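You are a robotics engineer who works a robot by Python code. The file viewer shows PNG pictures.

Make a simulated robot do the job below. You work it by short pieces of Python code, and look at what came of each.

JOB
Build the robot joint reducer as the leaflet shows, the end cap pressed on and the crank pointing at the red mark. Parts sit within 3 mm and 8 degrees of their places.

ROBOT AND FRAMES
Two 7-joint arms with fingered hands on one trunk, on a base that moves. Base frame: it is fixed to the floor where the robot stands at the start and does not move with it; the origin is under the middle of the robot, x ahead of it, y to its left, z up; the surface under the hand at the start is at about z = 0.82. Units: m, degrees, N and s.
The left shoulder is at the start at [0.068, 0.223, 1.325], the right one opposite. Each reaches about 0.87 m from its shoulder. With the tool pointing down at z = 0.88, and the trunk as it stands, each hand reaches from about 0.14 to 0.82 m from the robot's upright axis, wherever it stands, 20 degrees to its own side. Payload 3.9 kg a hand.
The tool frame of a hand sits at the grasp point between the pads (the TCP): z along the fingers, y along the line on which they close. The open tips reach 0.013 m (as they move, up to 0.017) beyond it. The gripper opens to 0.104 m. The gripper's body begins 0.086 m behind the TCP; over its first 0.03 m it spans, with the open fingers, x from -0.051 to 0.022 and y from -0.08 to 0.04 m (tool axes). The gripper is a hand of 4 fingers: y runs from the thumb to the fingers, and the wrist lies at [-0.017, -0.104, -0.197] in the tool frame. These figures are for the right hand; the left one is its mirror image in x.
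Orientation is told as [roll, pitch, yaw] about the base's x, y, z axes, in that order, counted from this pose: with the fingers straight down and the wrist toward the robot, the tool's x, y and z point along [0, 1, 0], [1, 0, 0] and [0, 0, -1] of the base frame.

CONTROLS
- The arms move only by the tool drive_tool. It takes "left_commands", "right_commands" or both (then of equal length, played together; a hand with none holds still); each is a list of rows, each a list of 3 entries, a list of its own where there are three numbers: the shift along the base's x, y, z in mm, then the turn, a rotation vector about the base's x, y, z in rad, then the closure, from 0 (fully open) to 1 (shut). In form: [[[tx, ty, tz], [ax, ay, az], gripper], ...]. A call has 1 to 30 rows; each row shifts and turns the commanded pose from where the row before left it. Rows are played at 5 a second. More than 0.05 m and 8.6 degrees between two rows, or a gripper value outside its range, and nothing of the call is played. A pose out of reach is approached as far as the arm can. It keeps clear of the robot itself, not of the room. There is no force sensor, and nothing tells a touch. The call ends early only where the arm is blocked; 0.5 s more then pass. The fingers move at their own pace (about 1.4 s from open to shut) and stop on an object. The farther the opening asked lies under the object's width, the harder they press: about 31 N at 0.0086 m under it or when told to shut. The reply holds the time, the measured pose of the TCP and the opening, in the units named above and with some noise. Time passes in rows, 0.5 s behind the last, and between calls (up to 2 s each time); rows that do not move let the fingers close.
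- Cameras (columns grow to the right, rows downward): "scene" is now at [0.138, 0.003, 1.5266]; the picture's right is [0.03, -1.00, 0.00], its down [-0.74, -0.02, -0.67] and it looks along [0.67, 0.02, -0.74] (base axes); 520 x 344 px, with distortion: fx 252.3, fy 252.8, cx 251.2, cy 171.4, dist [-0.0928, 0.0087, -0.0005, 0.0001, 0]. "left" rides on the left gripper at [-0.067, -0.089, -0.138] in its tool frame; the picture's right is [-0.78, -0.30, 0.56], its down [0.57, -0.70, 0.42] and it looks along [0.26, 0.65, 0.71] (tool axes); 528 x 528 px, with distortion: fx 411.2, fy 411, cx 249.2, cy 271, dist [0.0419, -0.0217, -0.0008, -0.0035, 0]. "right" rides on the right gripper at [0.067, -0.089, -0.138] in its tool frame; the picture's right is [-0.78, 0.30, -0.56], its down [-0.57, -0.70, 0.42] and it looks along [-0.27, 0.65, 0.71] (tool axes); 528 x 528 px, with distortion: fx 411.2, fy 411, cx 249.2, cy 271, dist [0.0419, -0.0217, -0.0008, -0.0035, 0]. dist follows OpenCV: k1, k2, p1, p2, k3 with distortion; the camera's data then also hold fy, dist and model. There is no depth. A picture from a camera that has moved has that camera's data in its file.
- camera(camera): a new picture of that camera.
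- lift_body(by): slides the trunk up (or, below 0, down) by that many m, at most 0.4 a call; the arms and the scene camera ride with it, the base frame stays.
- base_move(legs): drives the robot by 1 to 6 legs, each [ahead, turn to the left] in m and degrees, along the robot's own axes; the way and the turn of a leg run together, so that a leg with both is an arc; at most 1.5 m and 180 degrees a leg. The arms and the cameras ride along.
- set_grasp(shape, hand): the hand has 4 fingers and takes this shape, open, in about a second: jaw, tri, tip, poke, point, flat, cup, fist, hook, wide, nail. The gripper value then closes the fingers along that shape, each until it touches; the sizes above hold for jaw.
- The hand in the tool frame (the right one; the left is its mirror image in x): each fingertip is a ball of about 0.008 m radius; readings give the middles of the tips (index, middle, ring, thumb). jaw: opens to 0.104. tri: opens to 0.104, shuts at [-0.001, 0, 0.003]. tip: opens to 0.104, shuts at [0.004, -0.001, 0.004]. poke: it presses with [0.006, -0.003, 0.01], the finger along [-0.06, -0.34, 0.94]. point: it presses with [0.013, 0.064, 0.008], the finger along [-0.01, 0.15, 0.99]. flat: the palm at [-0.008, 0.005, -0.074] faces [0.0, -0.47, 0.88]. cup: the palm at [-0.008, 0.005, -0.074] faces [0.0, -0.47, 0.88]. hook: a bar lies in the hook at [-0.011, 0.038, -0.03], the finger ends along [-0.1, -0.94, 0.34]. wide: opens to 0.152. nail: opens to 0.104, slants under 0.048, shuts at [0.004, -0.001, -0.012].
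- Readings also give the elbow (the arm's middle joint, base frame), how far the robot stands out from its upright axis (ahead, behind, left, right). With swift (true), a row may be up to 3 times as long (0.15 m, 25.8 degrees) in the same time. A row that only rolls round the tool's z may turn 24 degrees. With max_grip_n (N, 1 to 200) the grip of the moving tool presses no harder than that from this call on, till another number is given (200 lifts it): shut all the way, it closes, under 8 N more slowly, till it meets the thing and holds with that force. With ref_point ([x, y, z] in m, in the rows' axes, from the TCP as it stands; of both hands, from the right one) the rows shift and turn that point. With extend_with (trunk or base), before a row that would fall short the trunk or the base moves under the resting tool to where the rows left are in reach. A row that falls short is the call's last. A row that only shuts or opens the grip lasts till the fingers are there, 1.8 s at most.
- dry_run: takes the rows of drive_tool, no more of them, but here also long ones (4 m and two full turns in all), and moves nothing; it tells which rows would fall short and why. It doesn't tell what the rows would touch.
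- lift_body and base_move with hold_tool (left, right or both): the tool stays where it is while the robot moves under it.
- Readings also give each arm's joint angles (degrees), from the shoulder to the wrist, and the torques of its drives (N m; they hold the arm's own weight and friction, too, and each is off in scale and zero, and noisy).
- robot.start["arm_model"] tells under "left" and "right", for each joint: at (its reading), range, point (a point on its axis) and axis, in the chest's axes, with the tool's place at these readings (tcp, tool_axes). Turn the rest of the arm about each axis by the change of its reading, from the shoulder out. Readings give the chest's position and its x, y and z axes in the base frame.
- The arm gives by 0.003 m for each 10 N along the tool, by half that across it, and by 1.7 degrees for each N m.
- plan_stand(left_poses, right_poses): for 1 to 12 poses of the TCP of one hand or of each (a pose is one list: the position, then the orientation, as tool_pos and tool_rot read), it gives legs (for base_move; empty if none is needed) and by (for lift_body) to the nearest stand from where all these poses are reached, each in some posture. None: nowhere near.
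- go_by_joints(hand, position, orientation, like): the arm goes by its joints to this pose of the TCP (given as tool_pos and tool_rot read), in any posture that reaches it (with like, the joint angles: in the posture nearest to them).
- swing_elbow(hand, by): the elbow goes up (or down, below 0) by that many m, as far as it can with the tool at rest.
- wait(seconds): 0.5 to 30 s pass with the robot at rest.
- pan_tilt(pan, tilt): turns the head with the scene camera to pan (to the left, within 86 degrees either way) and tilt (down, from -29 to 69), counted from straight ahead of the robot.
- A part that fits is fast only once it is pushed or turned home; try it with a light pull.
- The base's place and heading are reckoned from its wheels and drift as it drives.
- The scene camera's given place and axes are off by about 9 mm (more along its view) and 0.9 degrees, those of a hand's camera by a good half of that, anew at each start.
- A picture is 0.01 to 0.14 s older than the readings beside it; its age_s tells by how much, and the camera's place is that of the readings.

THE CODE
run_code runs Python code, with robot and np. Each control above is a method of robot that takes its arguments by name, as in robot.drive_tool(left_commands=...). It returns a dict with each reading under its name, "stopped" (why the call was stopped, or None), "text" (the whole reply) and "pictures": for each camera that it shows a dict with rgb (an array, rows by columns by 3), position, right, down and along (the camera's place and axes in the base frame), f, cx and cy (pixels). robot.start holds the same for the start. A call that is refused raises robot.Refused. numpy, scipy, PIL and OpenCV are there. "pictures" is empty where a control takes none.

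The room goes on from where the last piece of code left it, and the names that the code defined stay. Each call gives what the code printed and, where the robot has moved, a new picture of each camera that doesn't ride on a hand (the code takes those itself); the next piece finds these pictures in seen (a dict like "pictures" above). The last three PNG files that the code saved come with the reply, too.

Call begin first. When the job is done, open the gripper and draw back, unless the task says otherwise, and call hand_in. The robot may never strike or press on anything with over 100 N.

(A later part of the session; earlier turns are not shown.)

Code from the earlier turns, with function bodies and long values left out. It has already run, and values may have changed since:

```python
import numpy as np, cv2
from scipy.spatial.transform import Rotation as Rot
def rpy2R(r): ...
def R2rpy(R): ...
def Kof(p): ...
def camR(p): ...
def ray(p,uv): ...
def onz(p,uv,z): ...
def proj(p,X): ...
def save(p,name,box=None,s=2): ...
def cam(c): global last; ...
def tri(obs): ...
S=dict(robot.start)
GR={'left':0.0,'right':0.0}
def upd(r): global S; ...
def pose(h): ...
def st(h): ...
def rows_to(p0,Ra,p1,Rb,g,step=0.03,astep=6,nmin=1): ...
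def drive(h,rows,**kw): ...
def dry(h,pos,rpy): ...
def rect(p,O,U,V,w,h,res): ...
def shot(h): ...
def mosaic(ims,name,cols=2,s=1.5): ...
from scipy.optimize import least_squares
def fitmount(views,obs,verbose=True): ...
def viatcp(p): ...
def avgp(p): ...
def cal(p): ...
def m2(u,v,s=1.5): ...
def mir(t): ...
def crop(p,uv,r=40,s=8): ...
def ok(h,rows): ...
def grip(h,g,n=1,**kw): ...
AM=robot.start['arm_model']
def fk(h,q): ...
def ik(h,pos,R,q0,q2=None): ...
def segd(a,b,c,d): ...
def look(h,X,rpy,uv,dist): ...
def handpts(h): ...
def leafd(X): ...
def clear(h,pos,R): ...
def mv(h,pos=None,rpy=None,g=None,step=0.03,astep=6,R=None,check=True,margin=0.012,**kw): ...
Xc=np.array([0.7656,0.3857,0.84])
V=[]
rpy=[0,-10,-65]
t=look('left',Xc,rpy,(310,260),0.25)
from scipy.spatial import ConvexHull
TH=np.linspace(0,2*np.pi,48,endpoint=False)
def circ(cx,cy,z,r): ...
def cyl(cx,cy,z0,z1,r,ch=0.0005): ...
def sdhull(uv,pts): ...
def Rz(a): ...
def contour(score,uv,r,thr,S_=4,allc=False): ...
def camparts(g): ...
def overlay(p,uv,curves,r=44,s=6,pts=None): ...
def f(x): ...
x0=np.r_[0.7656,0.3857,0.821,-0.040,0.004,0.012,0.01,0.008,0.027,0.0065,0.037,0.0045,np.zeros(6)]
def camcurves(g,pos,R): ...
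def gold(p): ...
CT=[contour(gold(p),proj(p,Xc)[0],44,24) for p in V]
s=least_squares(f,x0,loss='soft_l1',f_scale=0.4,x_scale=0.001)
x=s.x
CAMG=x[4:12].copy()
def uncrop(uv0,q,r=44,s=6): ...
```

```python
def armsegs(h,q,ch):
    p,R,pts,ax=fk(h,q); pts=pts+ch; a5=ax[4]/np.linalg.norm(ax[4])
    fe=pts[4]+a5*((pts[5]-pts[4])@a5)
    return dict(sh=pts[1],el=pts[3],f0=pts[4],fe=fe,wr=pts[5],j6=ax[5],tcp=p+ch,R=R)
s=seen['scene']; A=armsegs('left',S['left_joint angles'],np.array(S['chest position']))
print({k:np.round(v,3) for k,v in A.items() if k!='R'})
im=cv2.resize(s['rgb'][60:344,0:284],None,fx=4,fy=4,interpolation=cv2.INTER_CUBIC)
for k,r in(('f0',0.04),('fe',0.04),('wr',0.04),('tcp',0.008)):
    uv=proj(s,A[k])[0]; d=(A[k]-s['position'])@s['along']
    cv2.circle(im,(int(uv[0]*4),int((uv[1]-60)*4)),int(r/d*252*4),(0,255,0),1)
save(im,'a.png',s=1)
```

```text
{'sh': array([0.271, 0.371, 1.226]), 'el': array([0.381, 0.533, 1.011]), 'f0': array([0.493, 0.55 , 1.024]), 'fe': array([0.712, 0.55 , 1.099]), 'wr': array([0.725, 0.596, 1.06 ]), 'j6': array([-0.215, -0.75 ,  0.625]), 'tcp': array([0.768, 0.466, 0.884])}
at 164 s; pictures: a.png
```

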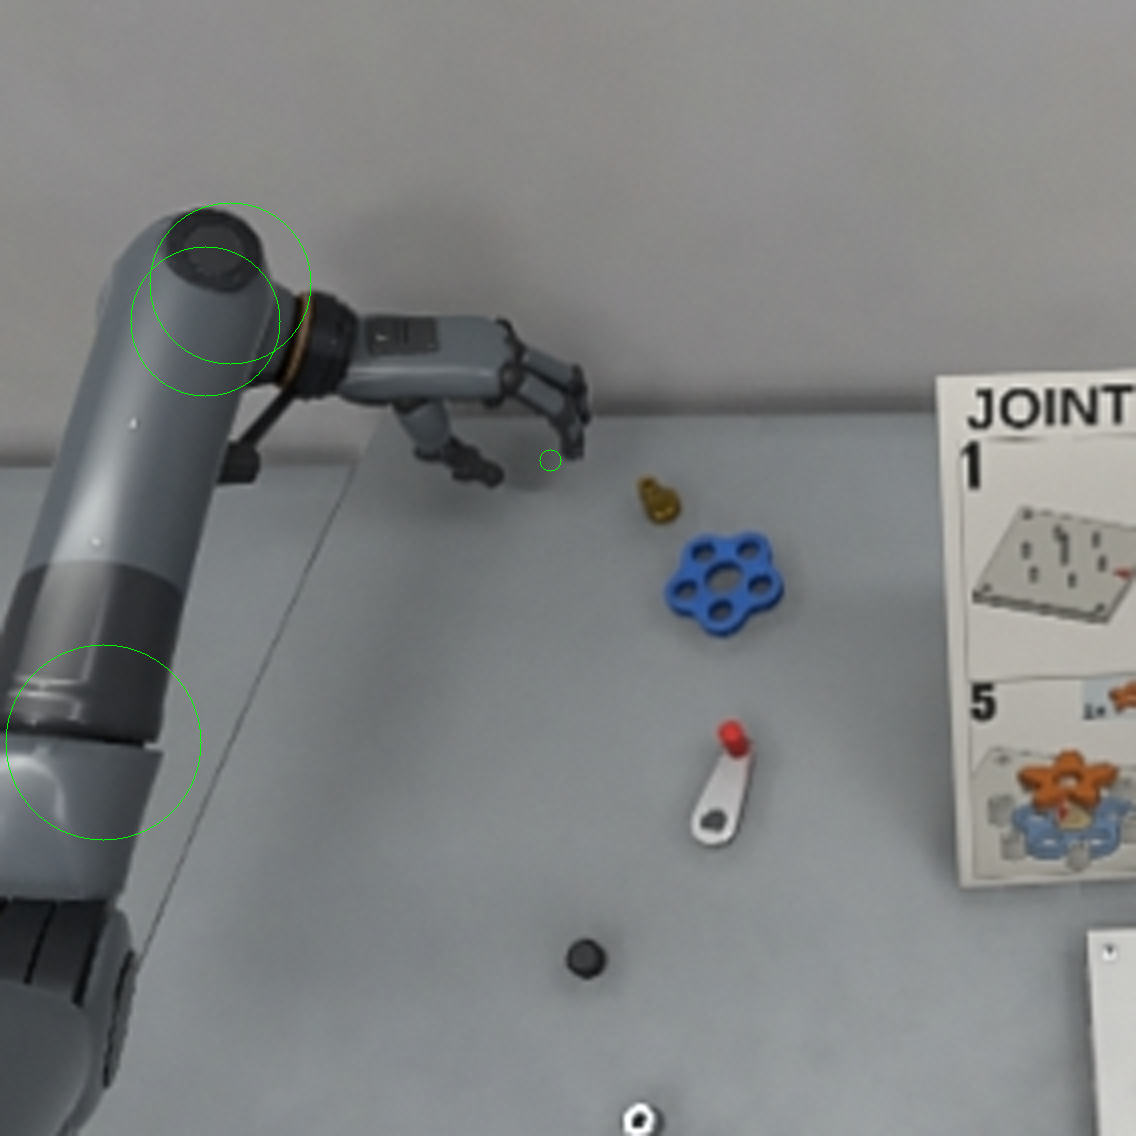

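```python
def armclear(h,q,ch):
    A=armsegs(h,q,np.array(ch)); t=np.linspace(0,1,25)[:,None]
    X=np.r_[A['f0']+(A['fe']-A['f0'])*t,A['wr']+(A['fe']-A['wr'])*np.linspace(-0.1,1,6)[:,None]]
    return float(leafd(X).min()-0.042),float(0.884-X[:,0].max()-0.042),float(X[:,2].min()-0.042-0.821),A
r6=np.array([0.757,0.028,0.837])
for ch in ([0.195,0.148,1.225],[0.195,0.148,1.125],[0.215,0.30,1.125]):
  for pit,yaw in((0,-90),(-10,-90),(-20,-90),(-20,-100),(-10,-105),(-30,-90)):
    o=[]
    for q3 in(-20,-45,-70):
        def ff(q):
            p,Rr,_,_=fk('left',q); return np.r_[(p-(r6-ch))*1000,Rot.from_matrix(Rr@rpy2R([0,pit,yaw]).T).as_rotvec()*300,(q[2]-q3)*0.1]
        rg=np.array(AM['left']['range']); s_=least_squares(ff,[45,20,q3,70,90,-60,-60],bounds=(rg[:,0],rg[:,1]))
        c=armclear('left',s_.x,ch); o.append('e%.0f L%.3f W%.3f elz%.2f'%(np.linalg.norm(s_.fun[:6]),c[0],c[1],c[3]['el'][2]))
    print(ch,pit,yaw,np.round(clear('left',r6,rpy2R([0,pit,yaw])),3),' | '.join(o))
```

```text
[0.195, 0.148, 1.225] 0 -90 [0.055 0.006] e0 L-0.045 W0.065 elz1.02 | e0 L-0.033 W0.064 elz1.04 | e0 L-0.027 W0.063 elz1.11
[0.195, 0.148, 1.225] -10 -90 [0.055 0.018] e0 L-0.026 W0.065 elz1.01 | e0 L-0.009 W0.064 elz1.04 | e0 L-0.006 W0.064 elz1.11
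[0.195, 0.148, 1.225] -20 -90 [0.055 0.028] e0 L0.005 W0.065 elz1.00 | e0 L0.018 W0.065 elz1.04 | e0 L0.021 W0.065 elz1.11
[0.195, 0.148, 1.225] -20 -100 [0.027 0.02 ] e0 L0.015 W0.037 elz1.03 | e0 L0.030 W0.037 elz1.06 | e0 L0.035 W0.038 elz1.12
[0.195, 0.148, 1.225] -10 -105 [0.02  0.013] e0 L-0.015 W0.030 elz1.04 | e0 L0.002 W0.030 elz1.07 | e0 L0.012 W0.030 elz1.13
[0.195, 0.148, 1.225] -30 -90 [0.055 0.03 ] e0 L0.037 W0.066 elz1.00 | e0 L0.049 W0.066 elz1.04 | e0 L0.056 W0.067 elz1.11
[0.195, 0.148, 1.125] 0 -90 [0.055 0.006] e0 L-0.033 W0.064 elz0.93 | e0 L-0.015 W0.063 elz0.98 | e0 L-0.017 W0.063 elz1.07
[0.195, 0.148, 1.125] -10 -90 [0.055 0.018] e0 L-0.010 W0.064 elz0.92 | e0 L0.003 W0.063 elz0.97 | e0 L0.001 W0.063 elz1.07
[0.195, 0.148, 1.125] -20 -90 [0.055 0.028] e0 L0.017 W0.064 elz0.91 | e0 L0.024 W0.064 elz0.97 | e0 L0.024 W0.064 elz1.06
[0.195, 0.148, 1.125] -20 -100 [0.027 0.02 ] e0 L0.031 W0.036 elz0.93 | e0 L0.041 W0.036 elz0.99 | e0 L0.041 W0.037 elz1.07
[0.195, 0.148, 1.125] -10 -105 [0.02  0.013] e0 L0.006 W0.029 elz0.95 | e0 L0.019 W0.029 elz1.00 | e0 L0.019 W0.029 elz1.08
[0.195, 0.148, 1.125] -30 -90 [0.055 0.03 ] e0 L0.045 W0.065 elz0.90 | e0 L0.051 W0.065 elz0.96 | e0 L0.055 W0.066 elz1.06
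[0.215, 0.3, 1.125] 0 -90 [0.055 0.006] e0 L-0.028 W0.063 elz1.01 | e0 L-0.017 W0.063 elz1.02 | e0 L-0.016 W0.063 elz1.08
[0.215, 0.3, 1.125] -10 -90 [0.055 0.018] e0 L-0.006 W0.064 elz0.97 | e0 L0.004 W0.063 elz0.99 | e0 L0.005 W0.063 elz1.06
[0.215, 0.3, 1.125] -20 -90 [0.055 0.028] e0 L0.020 W0.064 elz0.95 | e0 L0.026 W0.063 elz0.97 | e0 L0.026 W0.063 elz1.05
[0.215, 0.3, 1.125] -20 -100 [0.027 0.02 ] e0 L0.036 W0.036 elz0.98 | e0 L0.043 W0.036 elz1.01 | e0 L0.044 W0.036 elz1.07
[0.215, 0.3, 1.125] -10 -105 [0.02  0.013] e0 L0.008 W0.030 elz1.03 | e0 L0.016 W0.029 elz1.05 | e0 L0.018 W0.029 elz1.09
[0.215, 0.3, 1.125] -30 -90 [0.055 0.03 ] e0 L0.048 W0.065 elz0.93 | e0 L0.051 W0.064 elz0.96 | e0 L0.053 W0.065 elz1.04
at 164 s; pictures: none, as the robot has not moved
```

```python
mv('left',[0.70,0.50,0.96],[0,-10,-50])
upd(robot.set_grasp(shape='tri',hand='right')); grip('right',0.6)
X5=np.array([0.468,-0.371,0.832])
W=[]
for rpy in ([0,0,60],[0,10,15],[0,0,-25]):
    t=look('right',X5,rpy,(170,280),0.24); print(t.round(3),clear('right',t,rpy2R(rpy)))
    try:
        mv('right',t,rpy); W.append(cal(shot('right'))); st('right')
    except RuntimeError as e: print(e)
mosaic(W+[crop(p,proj(p,X5)[0],44,6) for p in W],'a.png',cols=len(W),s=1)
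```

```text
pose error mm [-3.3  1.3 -2.1]
[ 0.471 -0.438  0.895] (0.33161514725110464, 0.13554172162541542)
right [ 0.4715 -0.4383  0.8966] [0.1, 0.2, 60.5] w 0.0416 q [-40.3, 65.0, 37.0, 93.8, 110.8, -84.5, -85.3] t 170.6
[ 0.434 -0.417  0.904] (0.36017524394906675, 0.13465455739826815)
right [ 0.434  -0.4161  0.9032] [-0.1, 9.8, 14.7] w 0.0416 q [-49.5, 43.1, 45.5, 121.4, 78.9, -73.6, -33.7] t 173.2
[ 0.402 -0.38   0.895] (0.4035247207872235, 0.1605915148716076)
right [ 0.4009 -0.3802  0.8935] [0.1, 0.1, -24.8] w 0.0416 q [-51.6, 12.6, 40.7, 139.8, 45.1, -65.1, -2.2] t 175.5
at 175 s; pictures: scene, a.png
```

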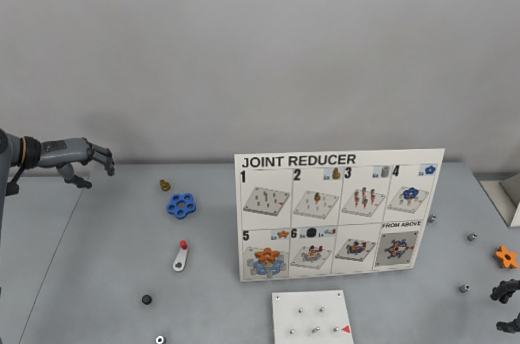

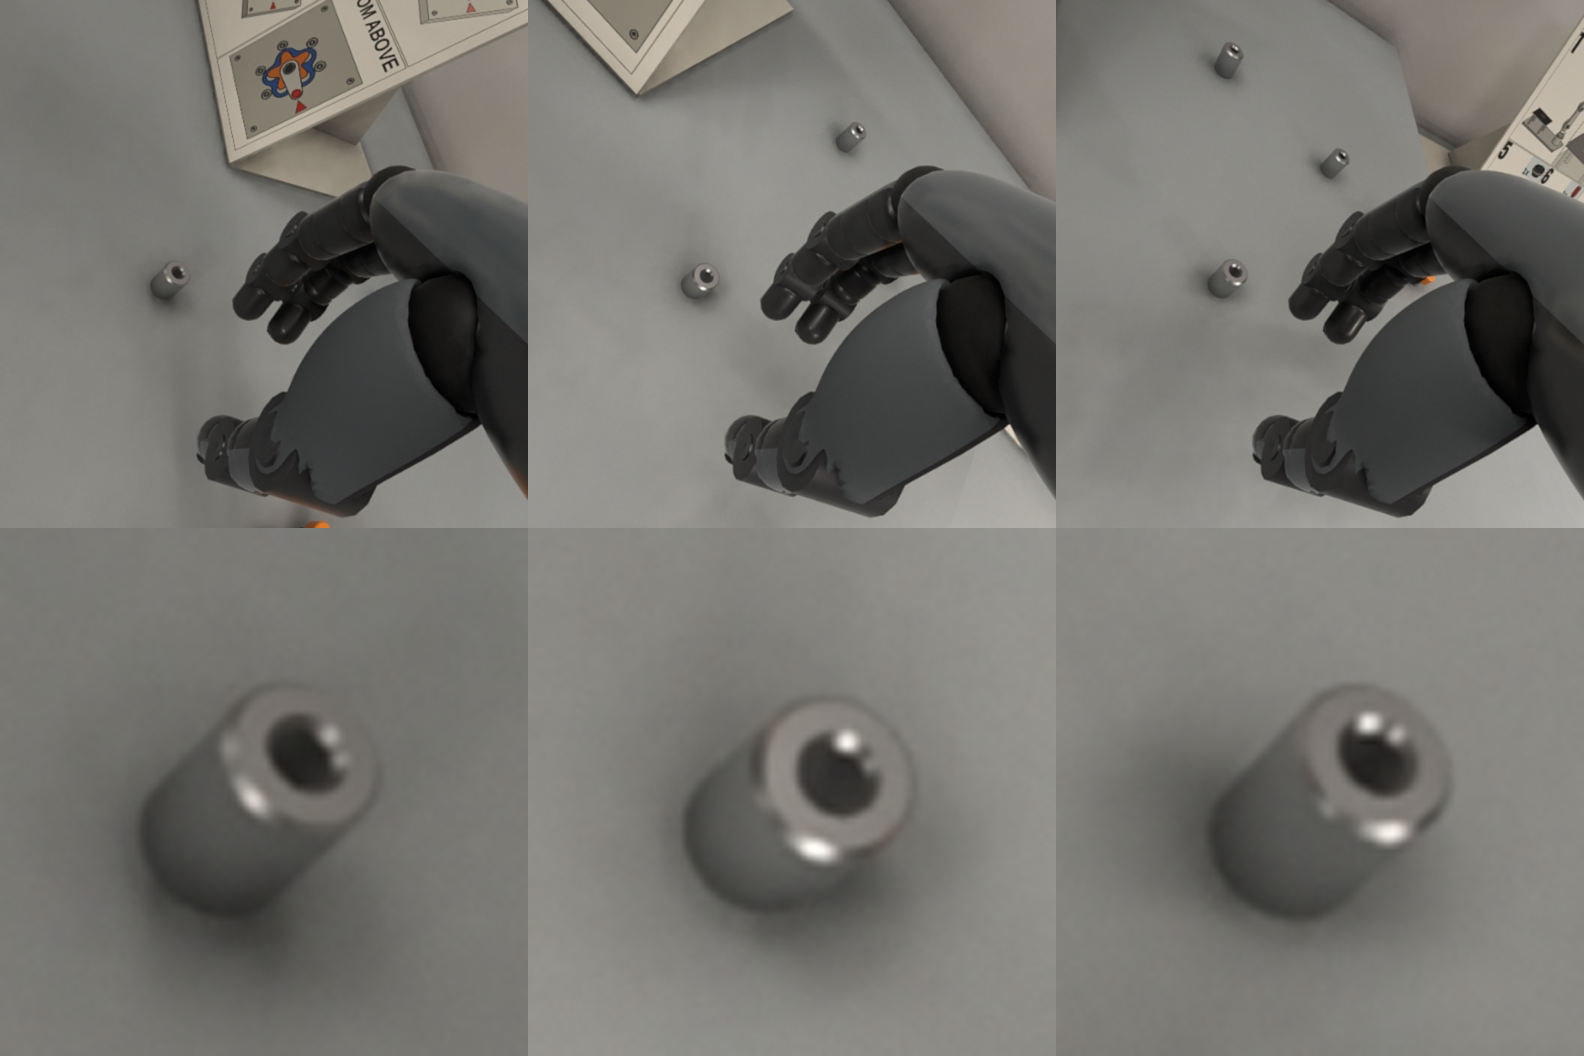

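```python
U0=[proj(p,X5)[0] for p in W]
Xt,e=tri([(p,uncrop(u,q)) for p,u,q in zip(W,U0,[(304,753),(837,775),(1378,756)])]); print(Xt,e)
pts=[[(141,830),(160,885),(225,916),(265,903),(330,845),(380,775),(350,705),(285,683),(240,700),(190,752)],
     [(685,830),(710,890),(770,911),(820,893),(895,840),(915,780),(885,718),(825,696),(770,718),(720,766)],
     [(1211,835),(1235,892),(1295,918),(1345,900),(1430,825),(1452,772),(1420,710),(1355,684),(1305,707),(1250,766)]]
def f(x):
    return np.concatenate([sdhull(proj(p,cyl(x[0],x[1],x[2],x[3],x[4],0.0007)),uncrop(u,q)) for p,u,q in zip(W,U0,pts)])
s=least_squares(f,[Xt[0],Xt[1],0.821,0.841,0.008],x_scale=0.001); print(s.x*1000,s.fun.round(1))
def rollercurves(pos,R=np.eye(3),H=0.020,r=0.008):
    return [c@R.T+pos for c in(circ(0,0,0,r),circ(0,0,H,r),circ(0,0,H,0.0038))]
x=s.x
mosaic([overlay(p,u,rollercurves(x[:3],H=x[3]-x[2],r=x[4])) for p,u in zip(W,U0)],'a.png',cols=3,s=1)
```

```text
[ 0.46687507 -0.37182474  0.84276327] [0.3, 0.3, 0.0]
[ 466.99307918 -371.88873703  821.33168413  842.90292531    7.78656047] [ 0.1  0.6  0.2 -0.3 -0.3 -0.3  0.1 -0.4  0.2  0.2 -0.5 -0.3 -0.6  0.   0.2  0.3  0.6  0.3  0.3 -0.1 -0.2  0.2 -0.1  0.   0.2 -0.  -0.3 -0.3  0.1 -0. ]
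at 175 s; pictures: a.png
```

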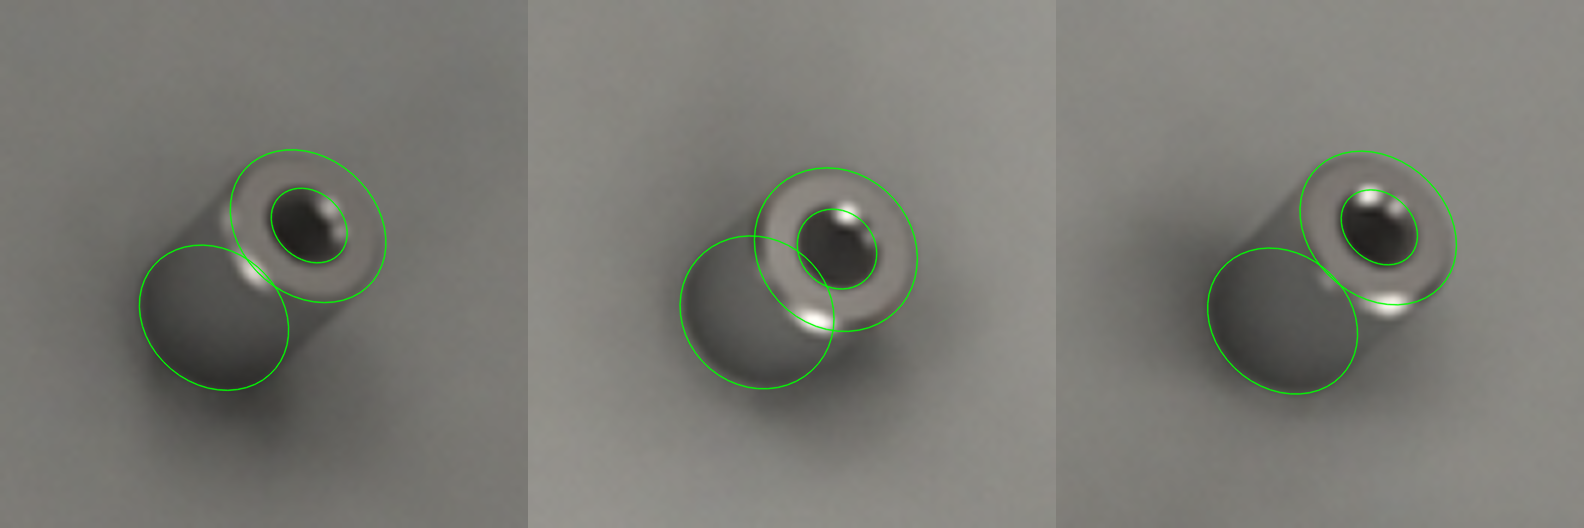

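```python
ZT=0.821
def gpose(h,X,rpy,off=(0.001,0.0016,0.0035)):
    o=np.array(off)*[1 if h=='left' else -1,1,1]; return np.array(X)-rpy2R(rpy)@o
def settle(h,pos,rpy,tol=0.0012,n=2):
    for i in range(n):
        upd(robot.wait(seconds=0.5)); p,R=pose(h)
        if np.linalg.norm(p-pos)<tol and np.degrees(np.linalg.norm(Rot.from_matrix(R@rpy2R(rpy).T).as_rotvec()))<0.5: break
        mv(h,pos,rpy,check=False)
def rel(h,d=(0,0,0),rv=(0,0,0),step=0.004,astep=3,**kw):
    d=np.array(d,float); rv=np.radians(rv); n=int(max(1,np.ceil(np.linalg.norm(d)/step-1e-6),np.ceil(np.degrees(np.linalg.norm(rv))/astep)))
    r=drive(h,[[(d/n*1000).tolist(),(rv/n).tolist(),float(GR[h])]]*n,**kw)
    if r.get('stopped'): raise RuntimeError('stopped')
    return r
def tipsw(h):
    p,R=pose(h); return p+np.array(S[h+'_fingertips'])@R.T
X5=np.array([0.4669,-0.3718,ZT]); rp=[0,-14,20]
g5=gpose('right',X5+[0,0,0.015],rp)
mv('right',g5+[0,0,0.04],rp,g=0.7); settle('right',g5+[0,0,0.04],rp); a=cal(shot('right')); st('right')
rel('right',(0,0,-0.04),step=0.008); b=cal(shot('right')); st('right'); print(g5,tipsw('right'))
mosaic([overlay(p,proj(p,X5+[0,0,0.011])[0],rollercurves(X5,H=0.022),r=88,s=4) for p in (a,b)],'a.png',cols=2,s=1)
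```

```text
right [ 0.4648 -0.3715  0.8795] [-0.2, -13.9, 19.7] w 0.0325 q [-44.7, 26.8, 45.7, 121.0, 90.8, -66.9, -55.0] t 178.4
right [ 0.4638 -0.3717  0.8393] [-0.1, -14.0, 19.8] w 0.0325 q [-43.0, 25.3, 42.0, 116.4, 89.1, -64.9, -59.8] t 180.3
[ 0.46430347 -0.37168088  0.83900896] [[ 0.48250627 -0.35519469  0.84094325]
 [ 0.48972793 -0.37427688  0.84085632]
 [ 0.45479245 -0.40640905  0.88985893]
 [ 0.44280091 -0.37968861  0.83184479]]
at 180 s; pictures: scene, a.png
```

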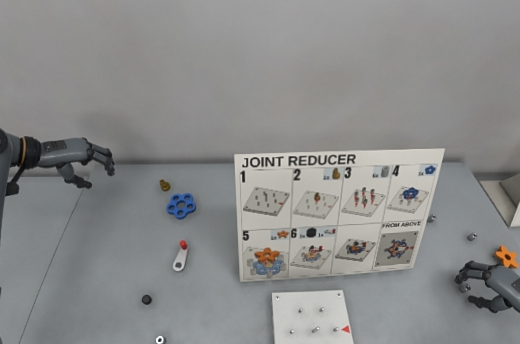

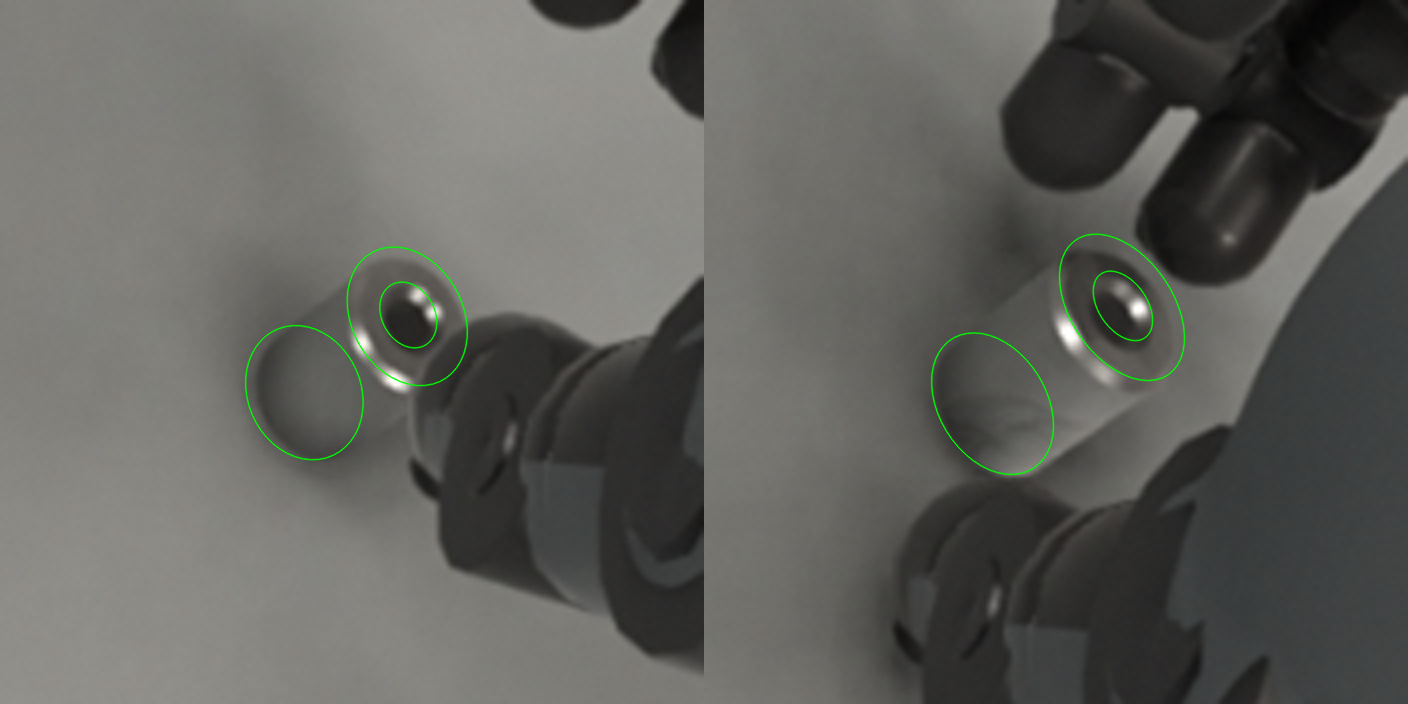

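```python
grip('right',1.0,max_grip_n=6); grip('right',1.0,3); a=cal(shot('right')); st('right'); print(S['right_fingertips'])
rel('right',(0,0,0.02),step=0.005); b=cal(shot('right')); st('right'); print(S['right_fingertips'])
Xh=X5+b['tcp']-a['tcp']
mosaic([overlay(p,proj(p,X+[0,0,0.011])[0],rollercurves(X,H=0.022),r=58,s=6) for p,X in ((a,X5),(b,Xh))],'a.png',cols=2,s=1)
```

```text
right [ 0.4637 -0.3717  0.8396] [-0.1, -14.0, 19.8] w 0.0072 q [-43.0, 25.3, 42.0, 116.4, 89.1, -64.9, -59.8] t 183.7
[[0.007, 0.0111, 0.0042], [-0.0115, 0.0079, 0.0051], [-0.03, -0.0045, -0.0634], [0.0007, -0.015, 0.0032]]
right [ 0.4633 -0.372   0.861 ] [0.0, -14.0, 19.8] w 0.0072 q [-43.9, 26.0, 43.9, 118.8, 90.0, -66.0, -57.4] t 185.5
[[0.007, 0.0111, 0.0042], [-0.0115, 0.0079, 0.0051], [-0.03, -0.0045, -0.0634], [0.0007, -0.015, 0.0032]]
at 185 s; pictures: scene, a.png
```

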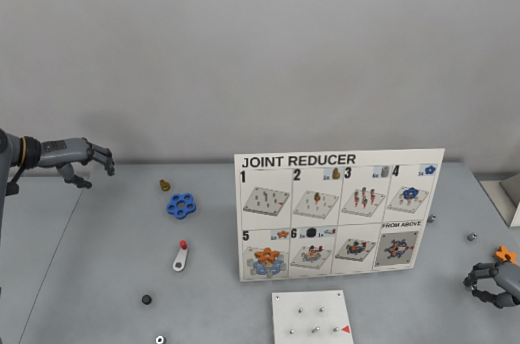

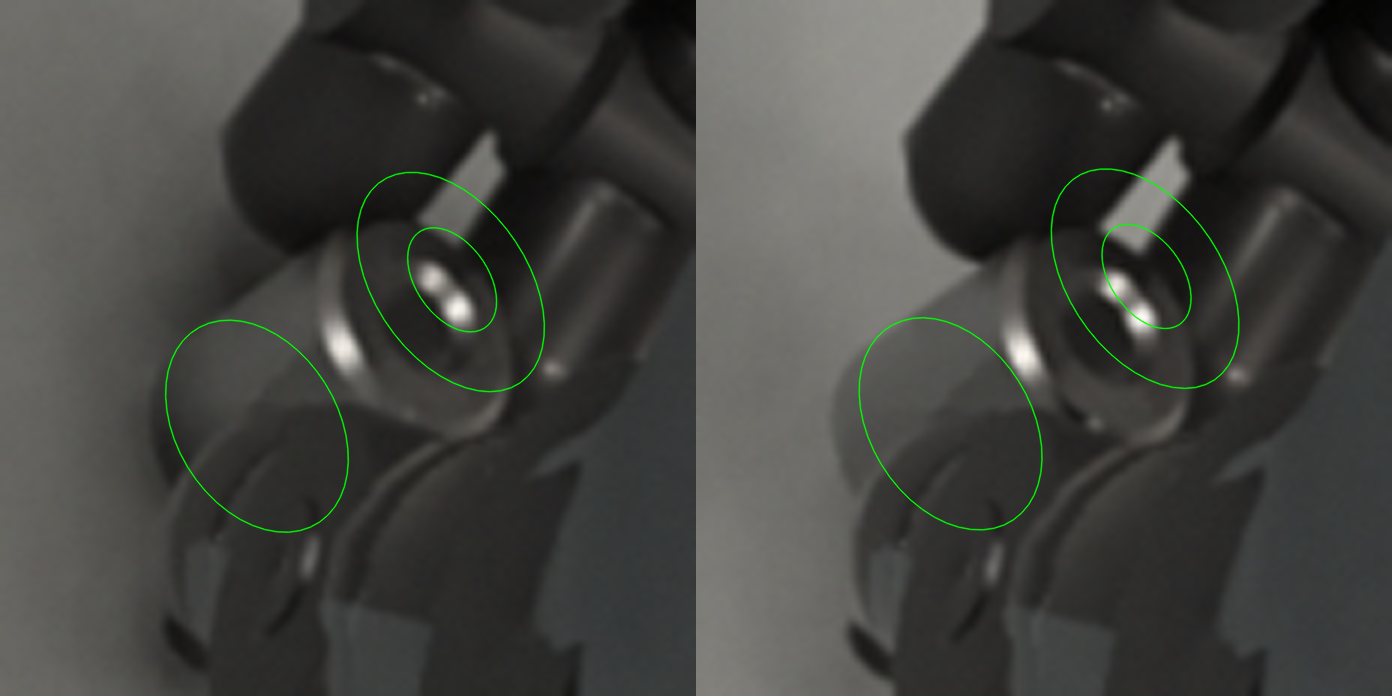

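```python
p0,_=pose('right')
mv('right',p0,[0,-4,20]); st('right')
mv('right',[p0[0],p0[1],0.845],[0,-4,20],step=0.005); settle('right',np.array([p0[0],p0[1],0.845]),[0,-4,20]); st('right')
rel('right',(0,0,-0.006),step=0.002); a=cal(shot('right')); st('right')
grip('right',0.7); grip('right',0.7,2); b=cal(shot('right')); st('right')
rel('right',(0,0,0.04),step=0.008); c=cal(shot('right'))
mosaic([overlay(p,proj(p,X5+[0,0,0.011])[0],rollercurves(X5,H=0.022),r=58,s=4) for p in (a,b,c)],'a.png',cols=3,s=1)
```

```text
right [ 0.4637 -0.3727  0.8607] [-0.2, -3.9, 19.8] w 0.0072 q [-44.9, 31.5, 40.2, 121.8, 80.6, -66.9, -46.9] t 186.2
right [ 0.4631 -0.3727  0.8446] [0.0, -3.9, 19.8] w 0.0072 q [-44.2, 31.2, 38.5, 119.7, 80.0, -66.0, -48.7] t 189.5
right [ 0.4622 -0.3731  0.84  ] [0.0, -3.9, 19.8] w 0.0071 q [-44.1, 30.9, 38.0, 119.3, 79.8, -65.6, -49.1] t 191.0
right [ 0.4632 -0.3722  0.8388] [0.0, -3.9, 19.8] w 0.0305 q [-44.0, 30.9, 38.0, 119.3, 79.7, -65.6, -49.2] t 193.5
at 195 s; pictures: scene, a.png
```

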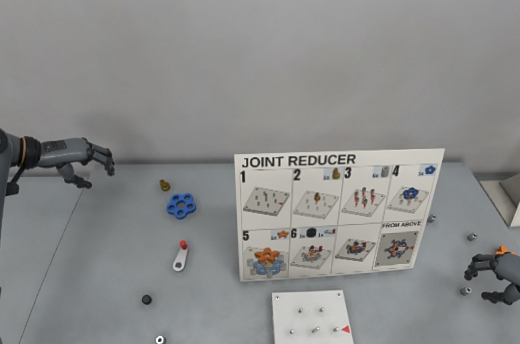

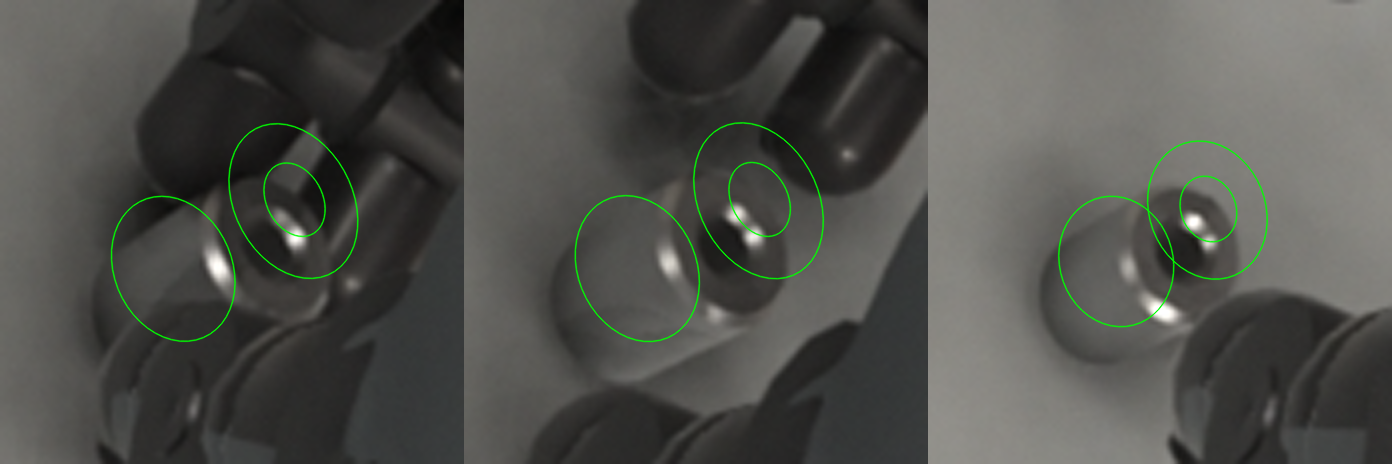

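```python
mv('right',[0.47,-0.38,1.12],[0,0,50]); mv('left',[0.72,0.45,1.03],[0,-15,-80]); 
upd(robot.lift_body(by=-0.09)); print(S['chest position']); st('left'); st('right')
RP6=[0,-15,-100]
mv('left',[0.757,0.25,0.90],RP6,g=0.7); st('left')
def ac(h='left'):
    c=armclear(h,S[h+'_joint angles'],S['chest position']); print('arm L %.3f W %.3f T %.3f'%c[:3],'hand',np.round(clear(h,*pose(h)),3),'elbow',S[h+'_elbow']); return c[0]
ac()
a=cal(shot('left')); save(a,'a.png')
```

```text
pose error mm [-1.   3.8 -1.8]
[0.1947, 0.1476, 1.1368]
left [0.7206 0.4506 0.9403] [0.0, -15.1, -79.9] w 0.0414 q [20.1, 46.1, 11.4, 100.1, 98.3, -99.5, -53.6] t 201.0
right [ 0.4706 -0.3762  1.0284] [0.1, -0.1, 50.1] w 0.0305 q [-40.9, 61.3, 70.7, 115.0, 117.0, -101.8, -48.2] t 201.0
left [0.757  0.2501 0.8973] [0.0, -15.0, -100.1] w 0.0327 q [37.8, 30.5, -13.2, 90.5, 91.2, -95.8, -58.8] t 203.0
arm L 0.179 W 0.038 T 0.131 hand [0.029 0.1  ] elbow [0.4758, 0.4866, 0.963]
at 204 s; pictures: scene, a.png
```

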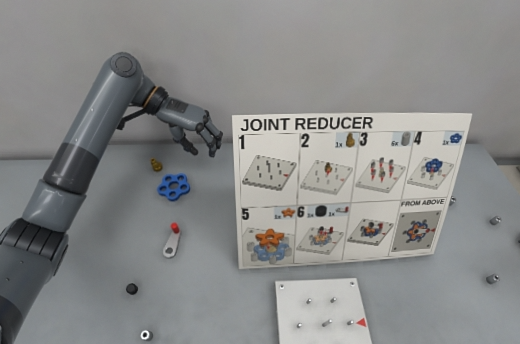

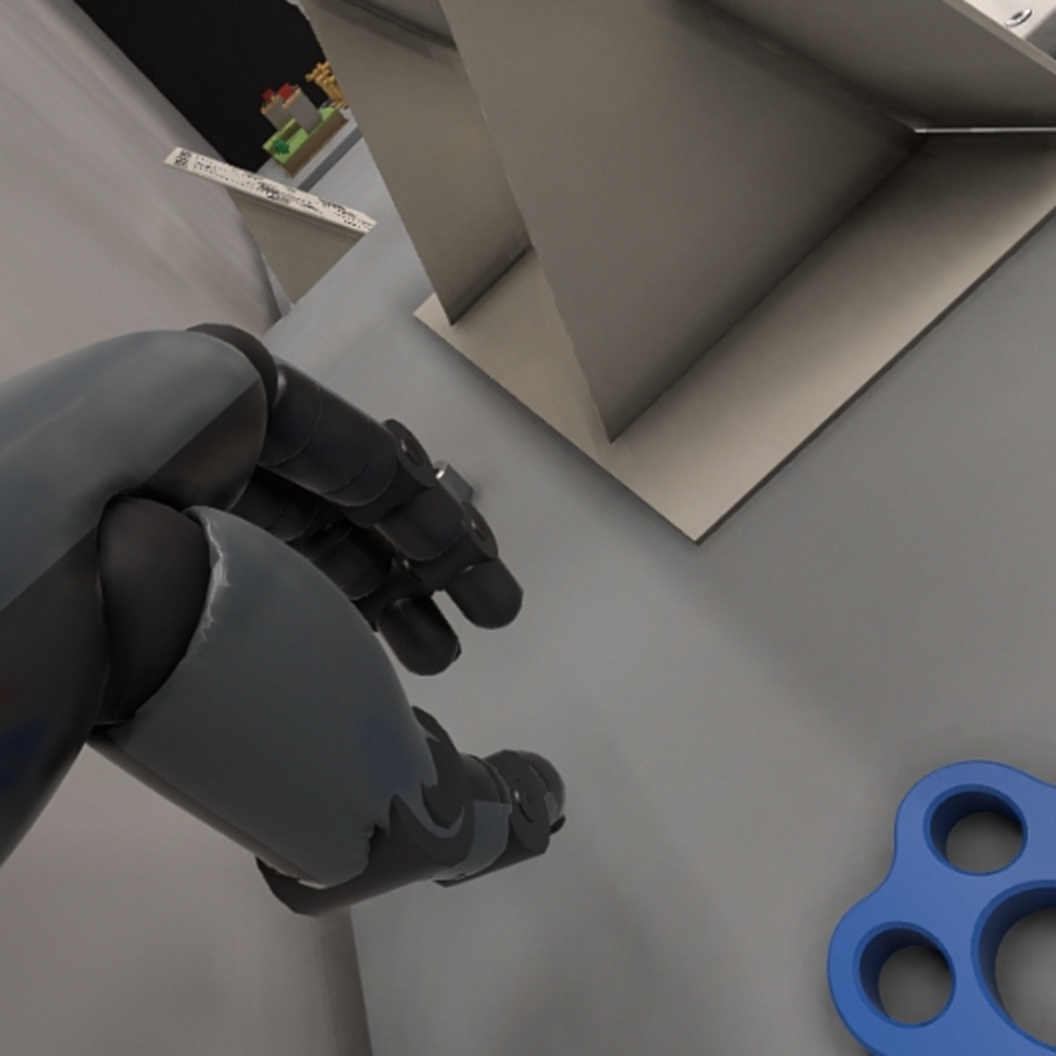

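```python
print(onz(a,[m2(698,541,2),m2(611,441,2),m2(452,324,2)],0.823))
mv('left',[0.757,0.16,0.885],RP6); ac(); a=cal(shot('left'))
mv('left',[0.757,0.10,0.875],RP6,step=0.015); ac(); b=cal(shot('left')); st('left')
X6=np.array([0.757,0.028,ZT])
mosaic([a,b]+[overlay(p,proj(p,X6+[0,0,0.011])[0],rollercurves(X6,H=0.022),r=44,s=6) for p in (a,b)],'a.png',cols=2,s=1.3)
```

```text
[[ 0.69417435  0.17022036  0.823     ]
 [ 0.68871216  0.08413847  0.823     ]
 [ 0.70201908 -0.17209792  0.823     ]]
arm L 0.099 W 0.037 T 0.121 hand [0.029 0.024] elbow [0.4921, 0.4438, 0.954]
arm L 0.053 W 0.038 T 0.117 hand [0.029 0.019] elbow [0.4979, 0.4127, 0.956]
left [0.7567 0.0988 0.8734] [0.1, -15.0, -100.1] w 0.0327 q [43.8, 17.2, -25.4, 85.3, 81.0, -84.3, -53.1] t 207.1
at 207 s; pictures: scene, a.png
```

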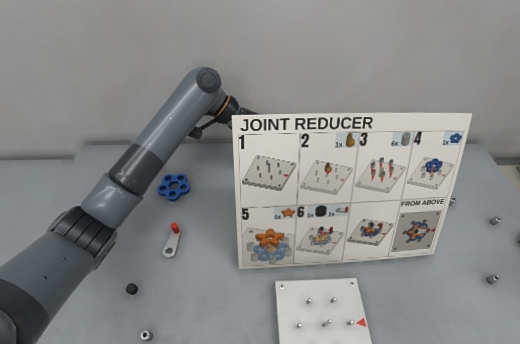

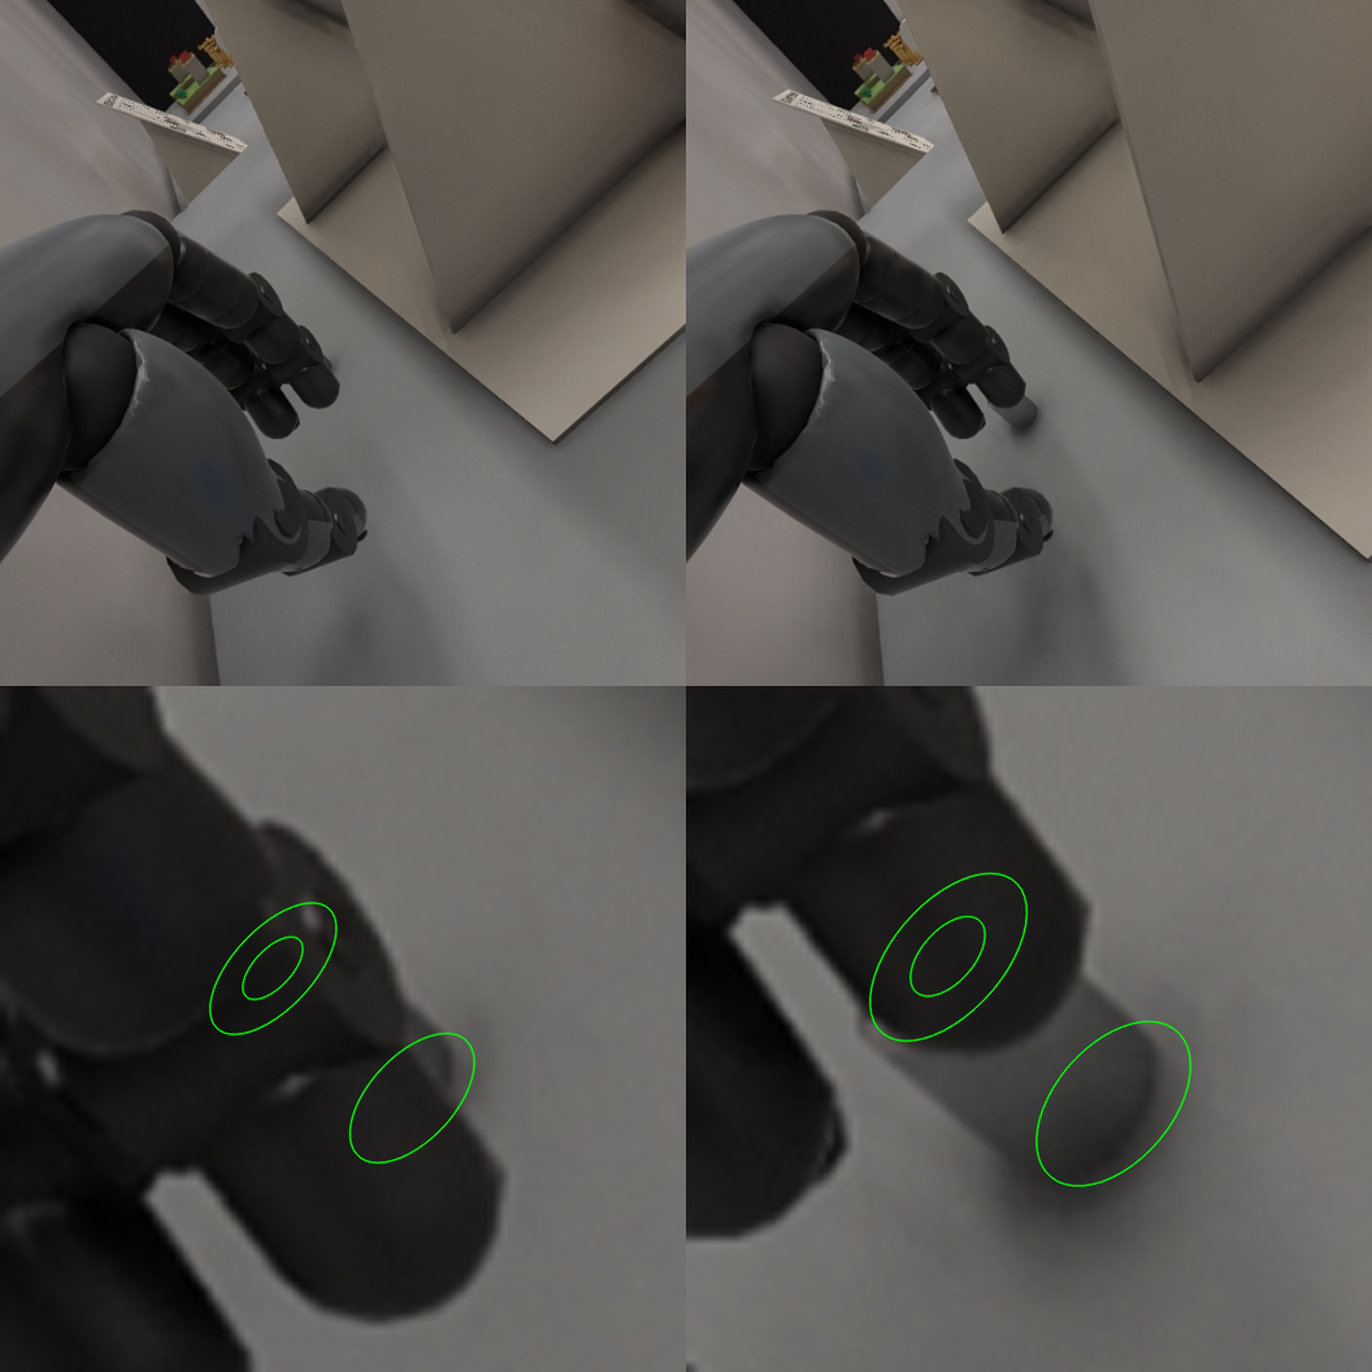

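```python
def predict(h,pos,rpy):
    q0=np.array(S[h+'_joint angles']); ch=np.array(S['chest position'])
    def ff(q):
        p,Rr,_,_=fk(h,q); return np.r_[(p-(pos-ch))*1000,Rot.from_matrix(Rr@rpy2R(rpy).T).as_rotvec()*300,(q-q0)*0.02]
    rg=np.array(AM[h]['range']); q=least_squares(ff,np.clip(q0,rg[:,0]+.1,rg[:,1]-.1),bounds=(rg[:,0],rg[:,1])).x
    return np.round(armclear(h,q,ch)[:3],3),q.round()
RP6=[0,-17,-101]
for t in ([0.759,0.06,0.858],[0.759,0.03,0.857],[0.759,0.03,0.839]): print(predict('left',np.array(t),RP6),clear('left',np.array(t),rpy2R(RP6)))
mv('left',[0.759,0.058,0.859],RP6,step=0.01); ac(); b=cal(shot('left')); st('left')
X6=np.array([0.759,0.028,ZT])
save(overlay(b,proj(b,X6+[0,0,0.011])[0],rollercurves(X6,H=0.022),r=66,s=6),'a.png',s=1)
```

```text
(array([0.038, 0.032, 0.112]), array([ 46.,  12., -28.,  79.,  80., -81., -56.])) (0.023345227909270787, 0.020447568719514697)
(array([0.023, 0.032, 0.115]), array([ 48.,   9., -29.,  75.,  79., -79., -55.])) (0.023345227909270787, 0.020447568719514697)
(array([0.03 , 0.033, 0.107]), array([ 47.,   9., -30.,  74.,  79., -78., -58.])) (0.023345227909270787, 0.020447568719514697)
arm L 0.038 W 0.031 T 0.114 hand [0.02  0.022] elbow [0.5088, 0.3815, 0.9588]
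left [0.7609 0.0569 0.8601] [-0.2, -17.0, -101.1] w 0.0327 q [46.4, 12.3, -27.5, 78.4, 80.5, -81.1, -55.7] t 209.2
at 209 s; pictures: scene, a.png
```

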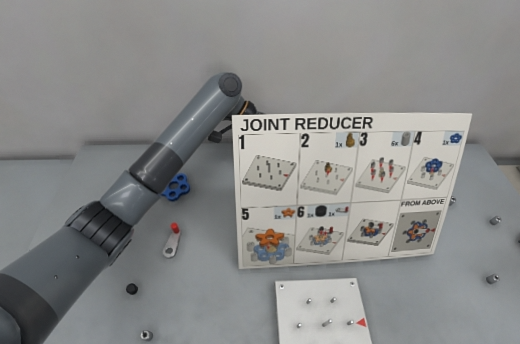

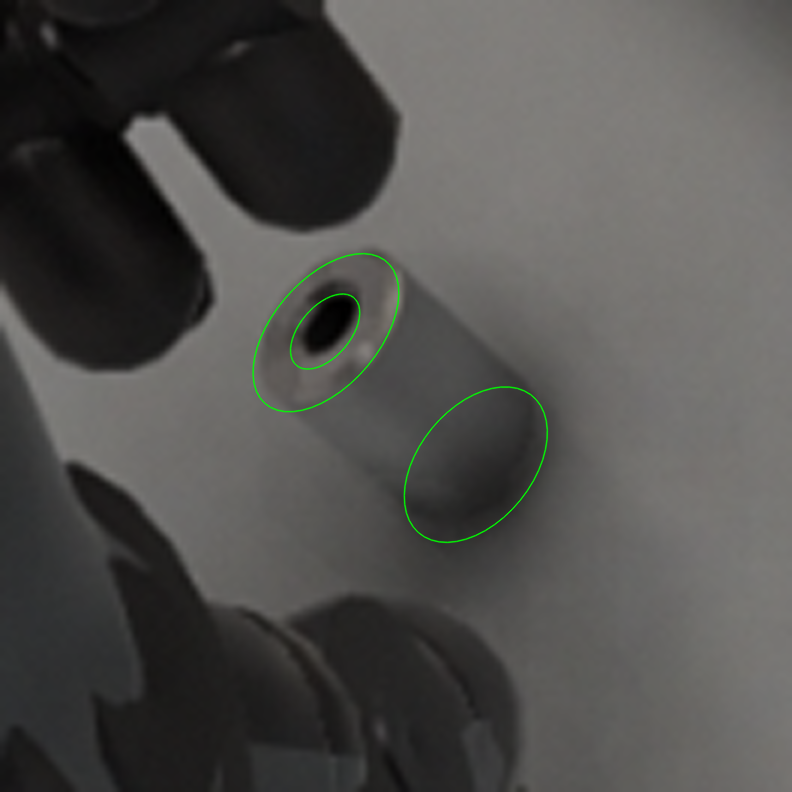

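```python
X6=np.array([0.759,0.0273,ZT]); RP6=[0,-15.5,-101]
g6=gpose('left',X6+[0,0,0.0145],RP6); print(g6)
mv('left',g6+[0,0.001,0.018],RP6,step=0.007); ac(); st('left'); a=cal(shot('left'))
p,_=pose('left'); rel('left',g6-p,step=0.004); b=cal(shot('left')); st('left'); ac(); print(tipsw('left'))
mosaic([overlay(p,proj(p,X6+[0,0,0.011])[0],rollercurves(X6,H=0.022),r=88,s=4) for p in (a,b)],'a.png',cols=2,s=1)
```

```text
[0.75849103 0.02992244 0.83844513]
arm L 0.022 W 0.035 T 0.119 hand [0.027 0.019] elbow [0.5107, 0.3763, 0.9668]
left [0.7572 0.0332 0.8567] [0.0, -15.9, -100.7] w 0.0327 q [49.1, 12.2, -32.5, 77.2, 81.2, -76.7, -53.4] t 210.5
left [0.7572 0.0285 0.8403] [0.0, -15.8, -100.7] w 0.0313 q [50.1, 13.6, -36.4, 75.1, 84.2, -73.1, -55.1] t 212.9
arm L 0.028 W 0.035 T 0.117 hand [0.027 0.019] elbow [0.5169, 0.3807, 0.9744]
[[0.74321841 0.00621011 0.84297132]
 [0.76417638 0.00348245 0.84210901]
 [0.79108643 0.04356591 0.89024305]
 [0.76118953 0.04907539 0.83062803]]
at 213 s; pictures: scene, a.png
```

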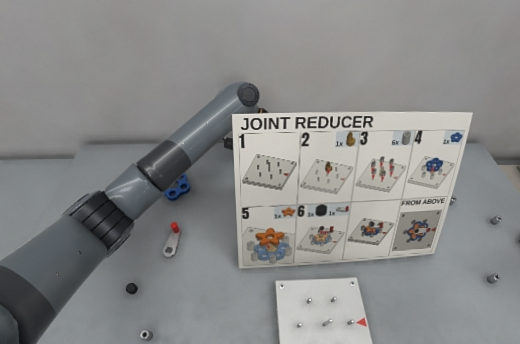

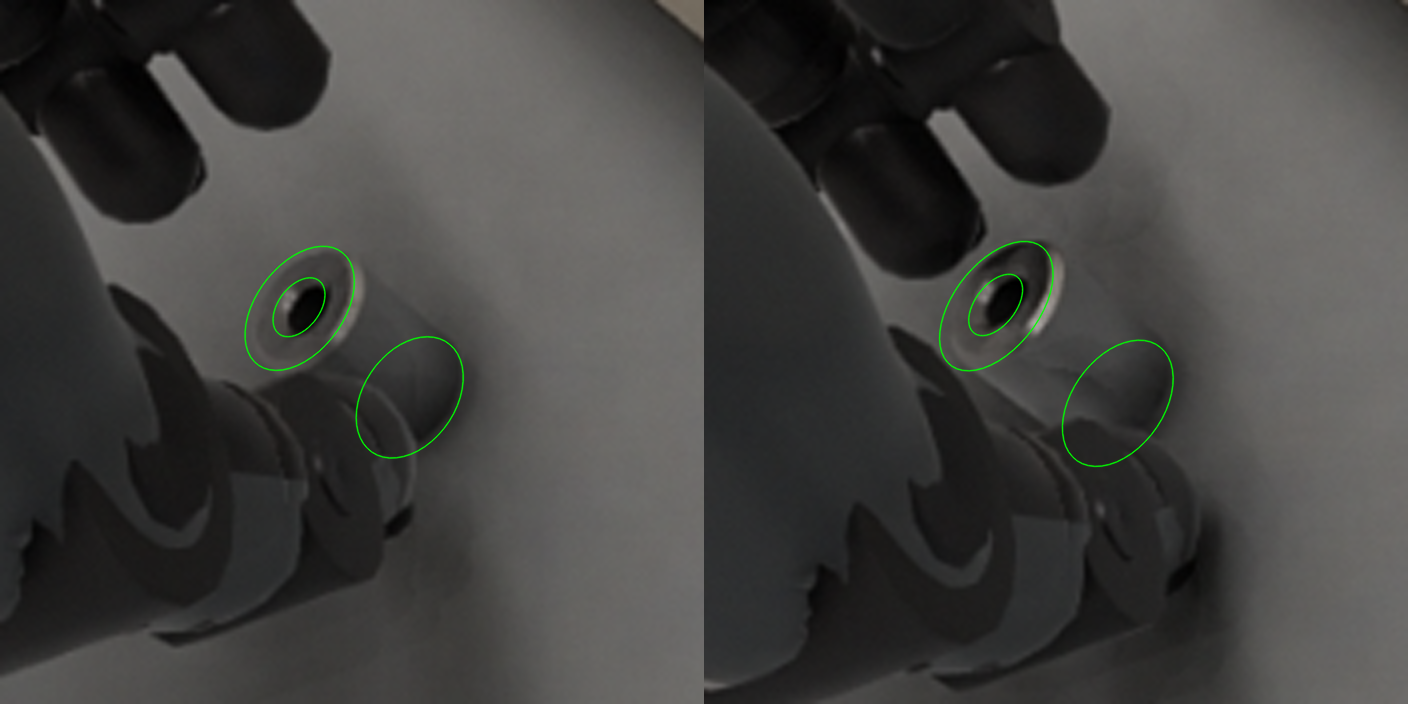

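```python
rel('left',(0.0005,0.0005,0))
grip('left',1.0,max_grip_n=6); grip('left',1.0,3); a=cal(shot('left')); st('left'); print(S['left_fingertips'])
rel('left',(0,0.004,0.008),step=0.003); b=cal(shot('left')); st('left'); print(S['left_fingertips']); ac()
Xh=X6+b['tcp']-a['tcp']
mosaic([overlay(p,proj(p,X+[0,0,0.011])[0],rollercurves(X,H=0.022),r=58,s=6) for p,X in ((a,X6),(b,Xh))],'a.png',cols=2,s=1)
```

```text
left [0.7594 0.0291 0.838 ] [0.0, -15.9, -100.7] w 0.0102 q [50.0, 13.5, -36.3, 74.9, 84.2, -73.1, -55.4] t 216.4
[[-0.0082, 0.0119, 0.0042], [0.0106, 0.0141, 0.0031], [0.0299, -0.0046, -0.0636], [0.0005, -0.0115, 0.0032]]
left [0.7593 0.0337 0.8465] [0.0, -15.9, -100.7] w 0.0102 q [50.1, 14.3, -35.7, 76.1, 84.5, -73.9, -54.6] t 217.9
[[-0.0082, 0.0119, 0.0042], [0.0106, 0.0141, 0.0031], [0.0299, -0.0046, -0.0636], [0.0005, -0.0115, 0.0032]]
arm L 0.029 W 0.034 T 0.120 hand [0.024 0.021] elbow [0.519, 0.3876, 0.9724]
at 218 s; pictures: scene, a.png
```

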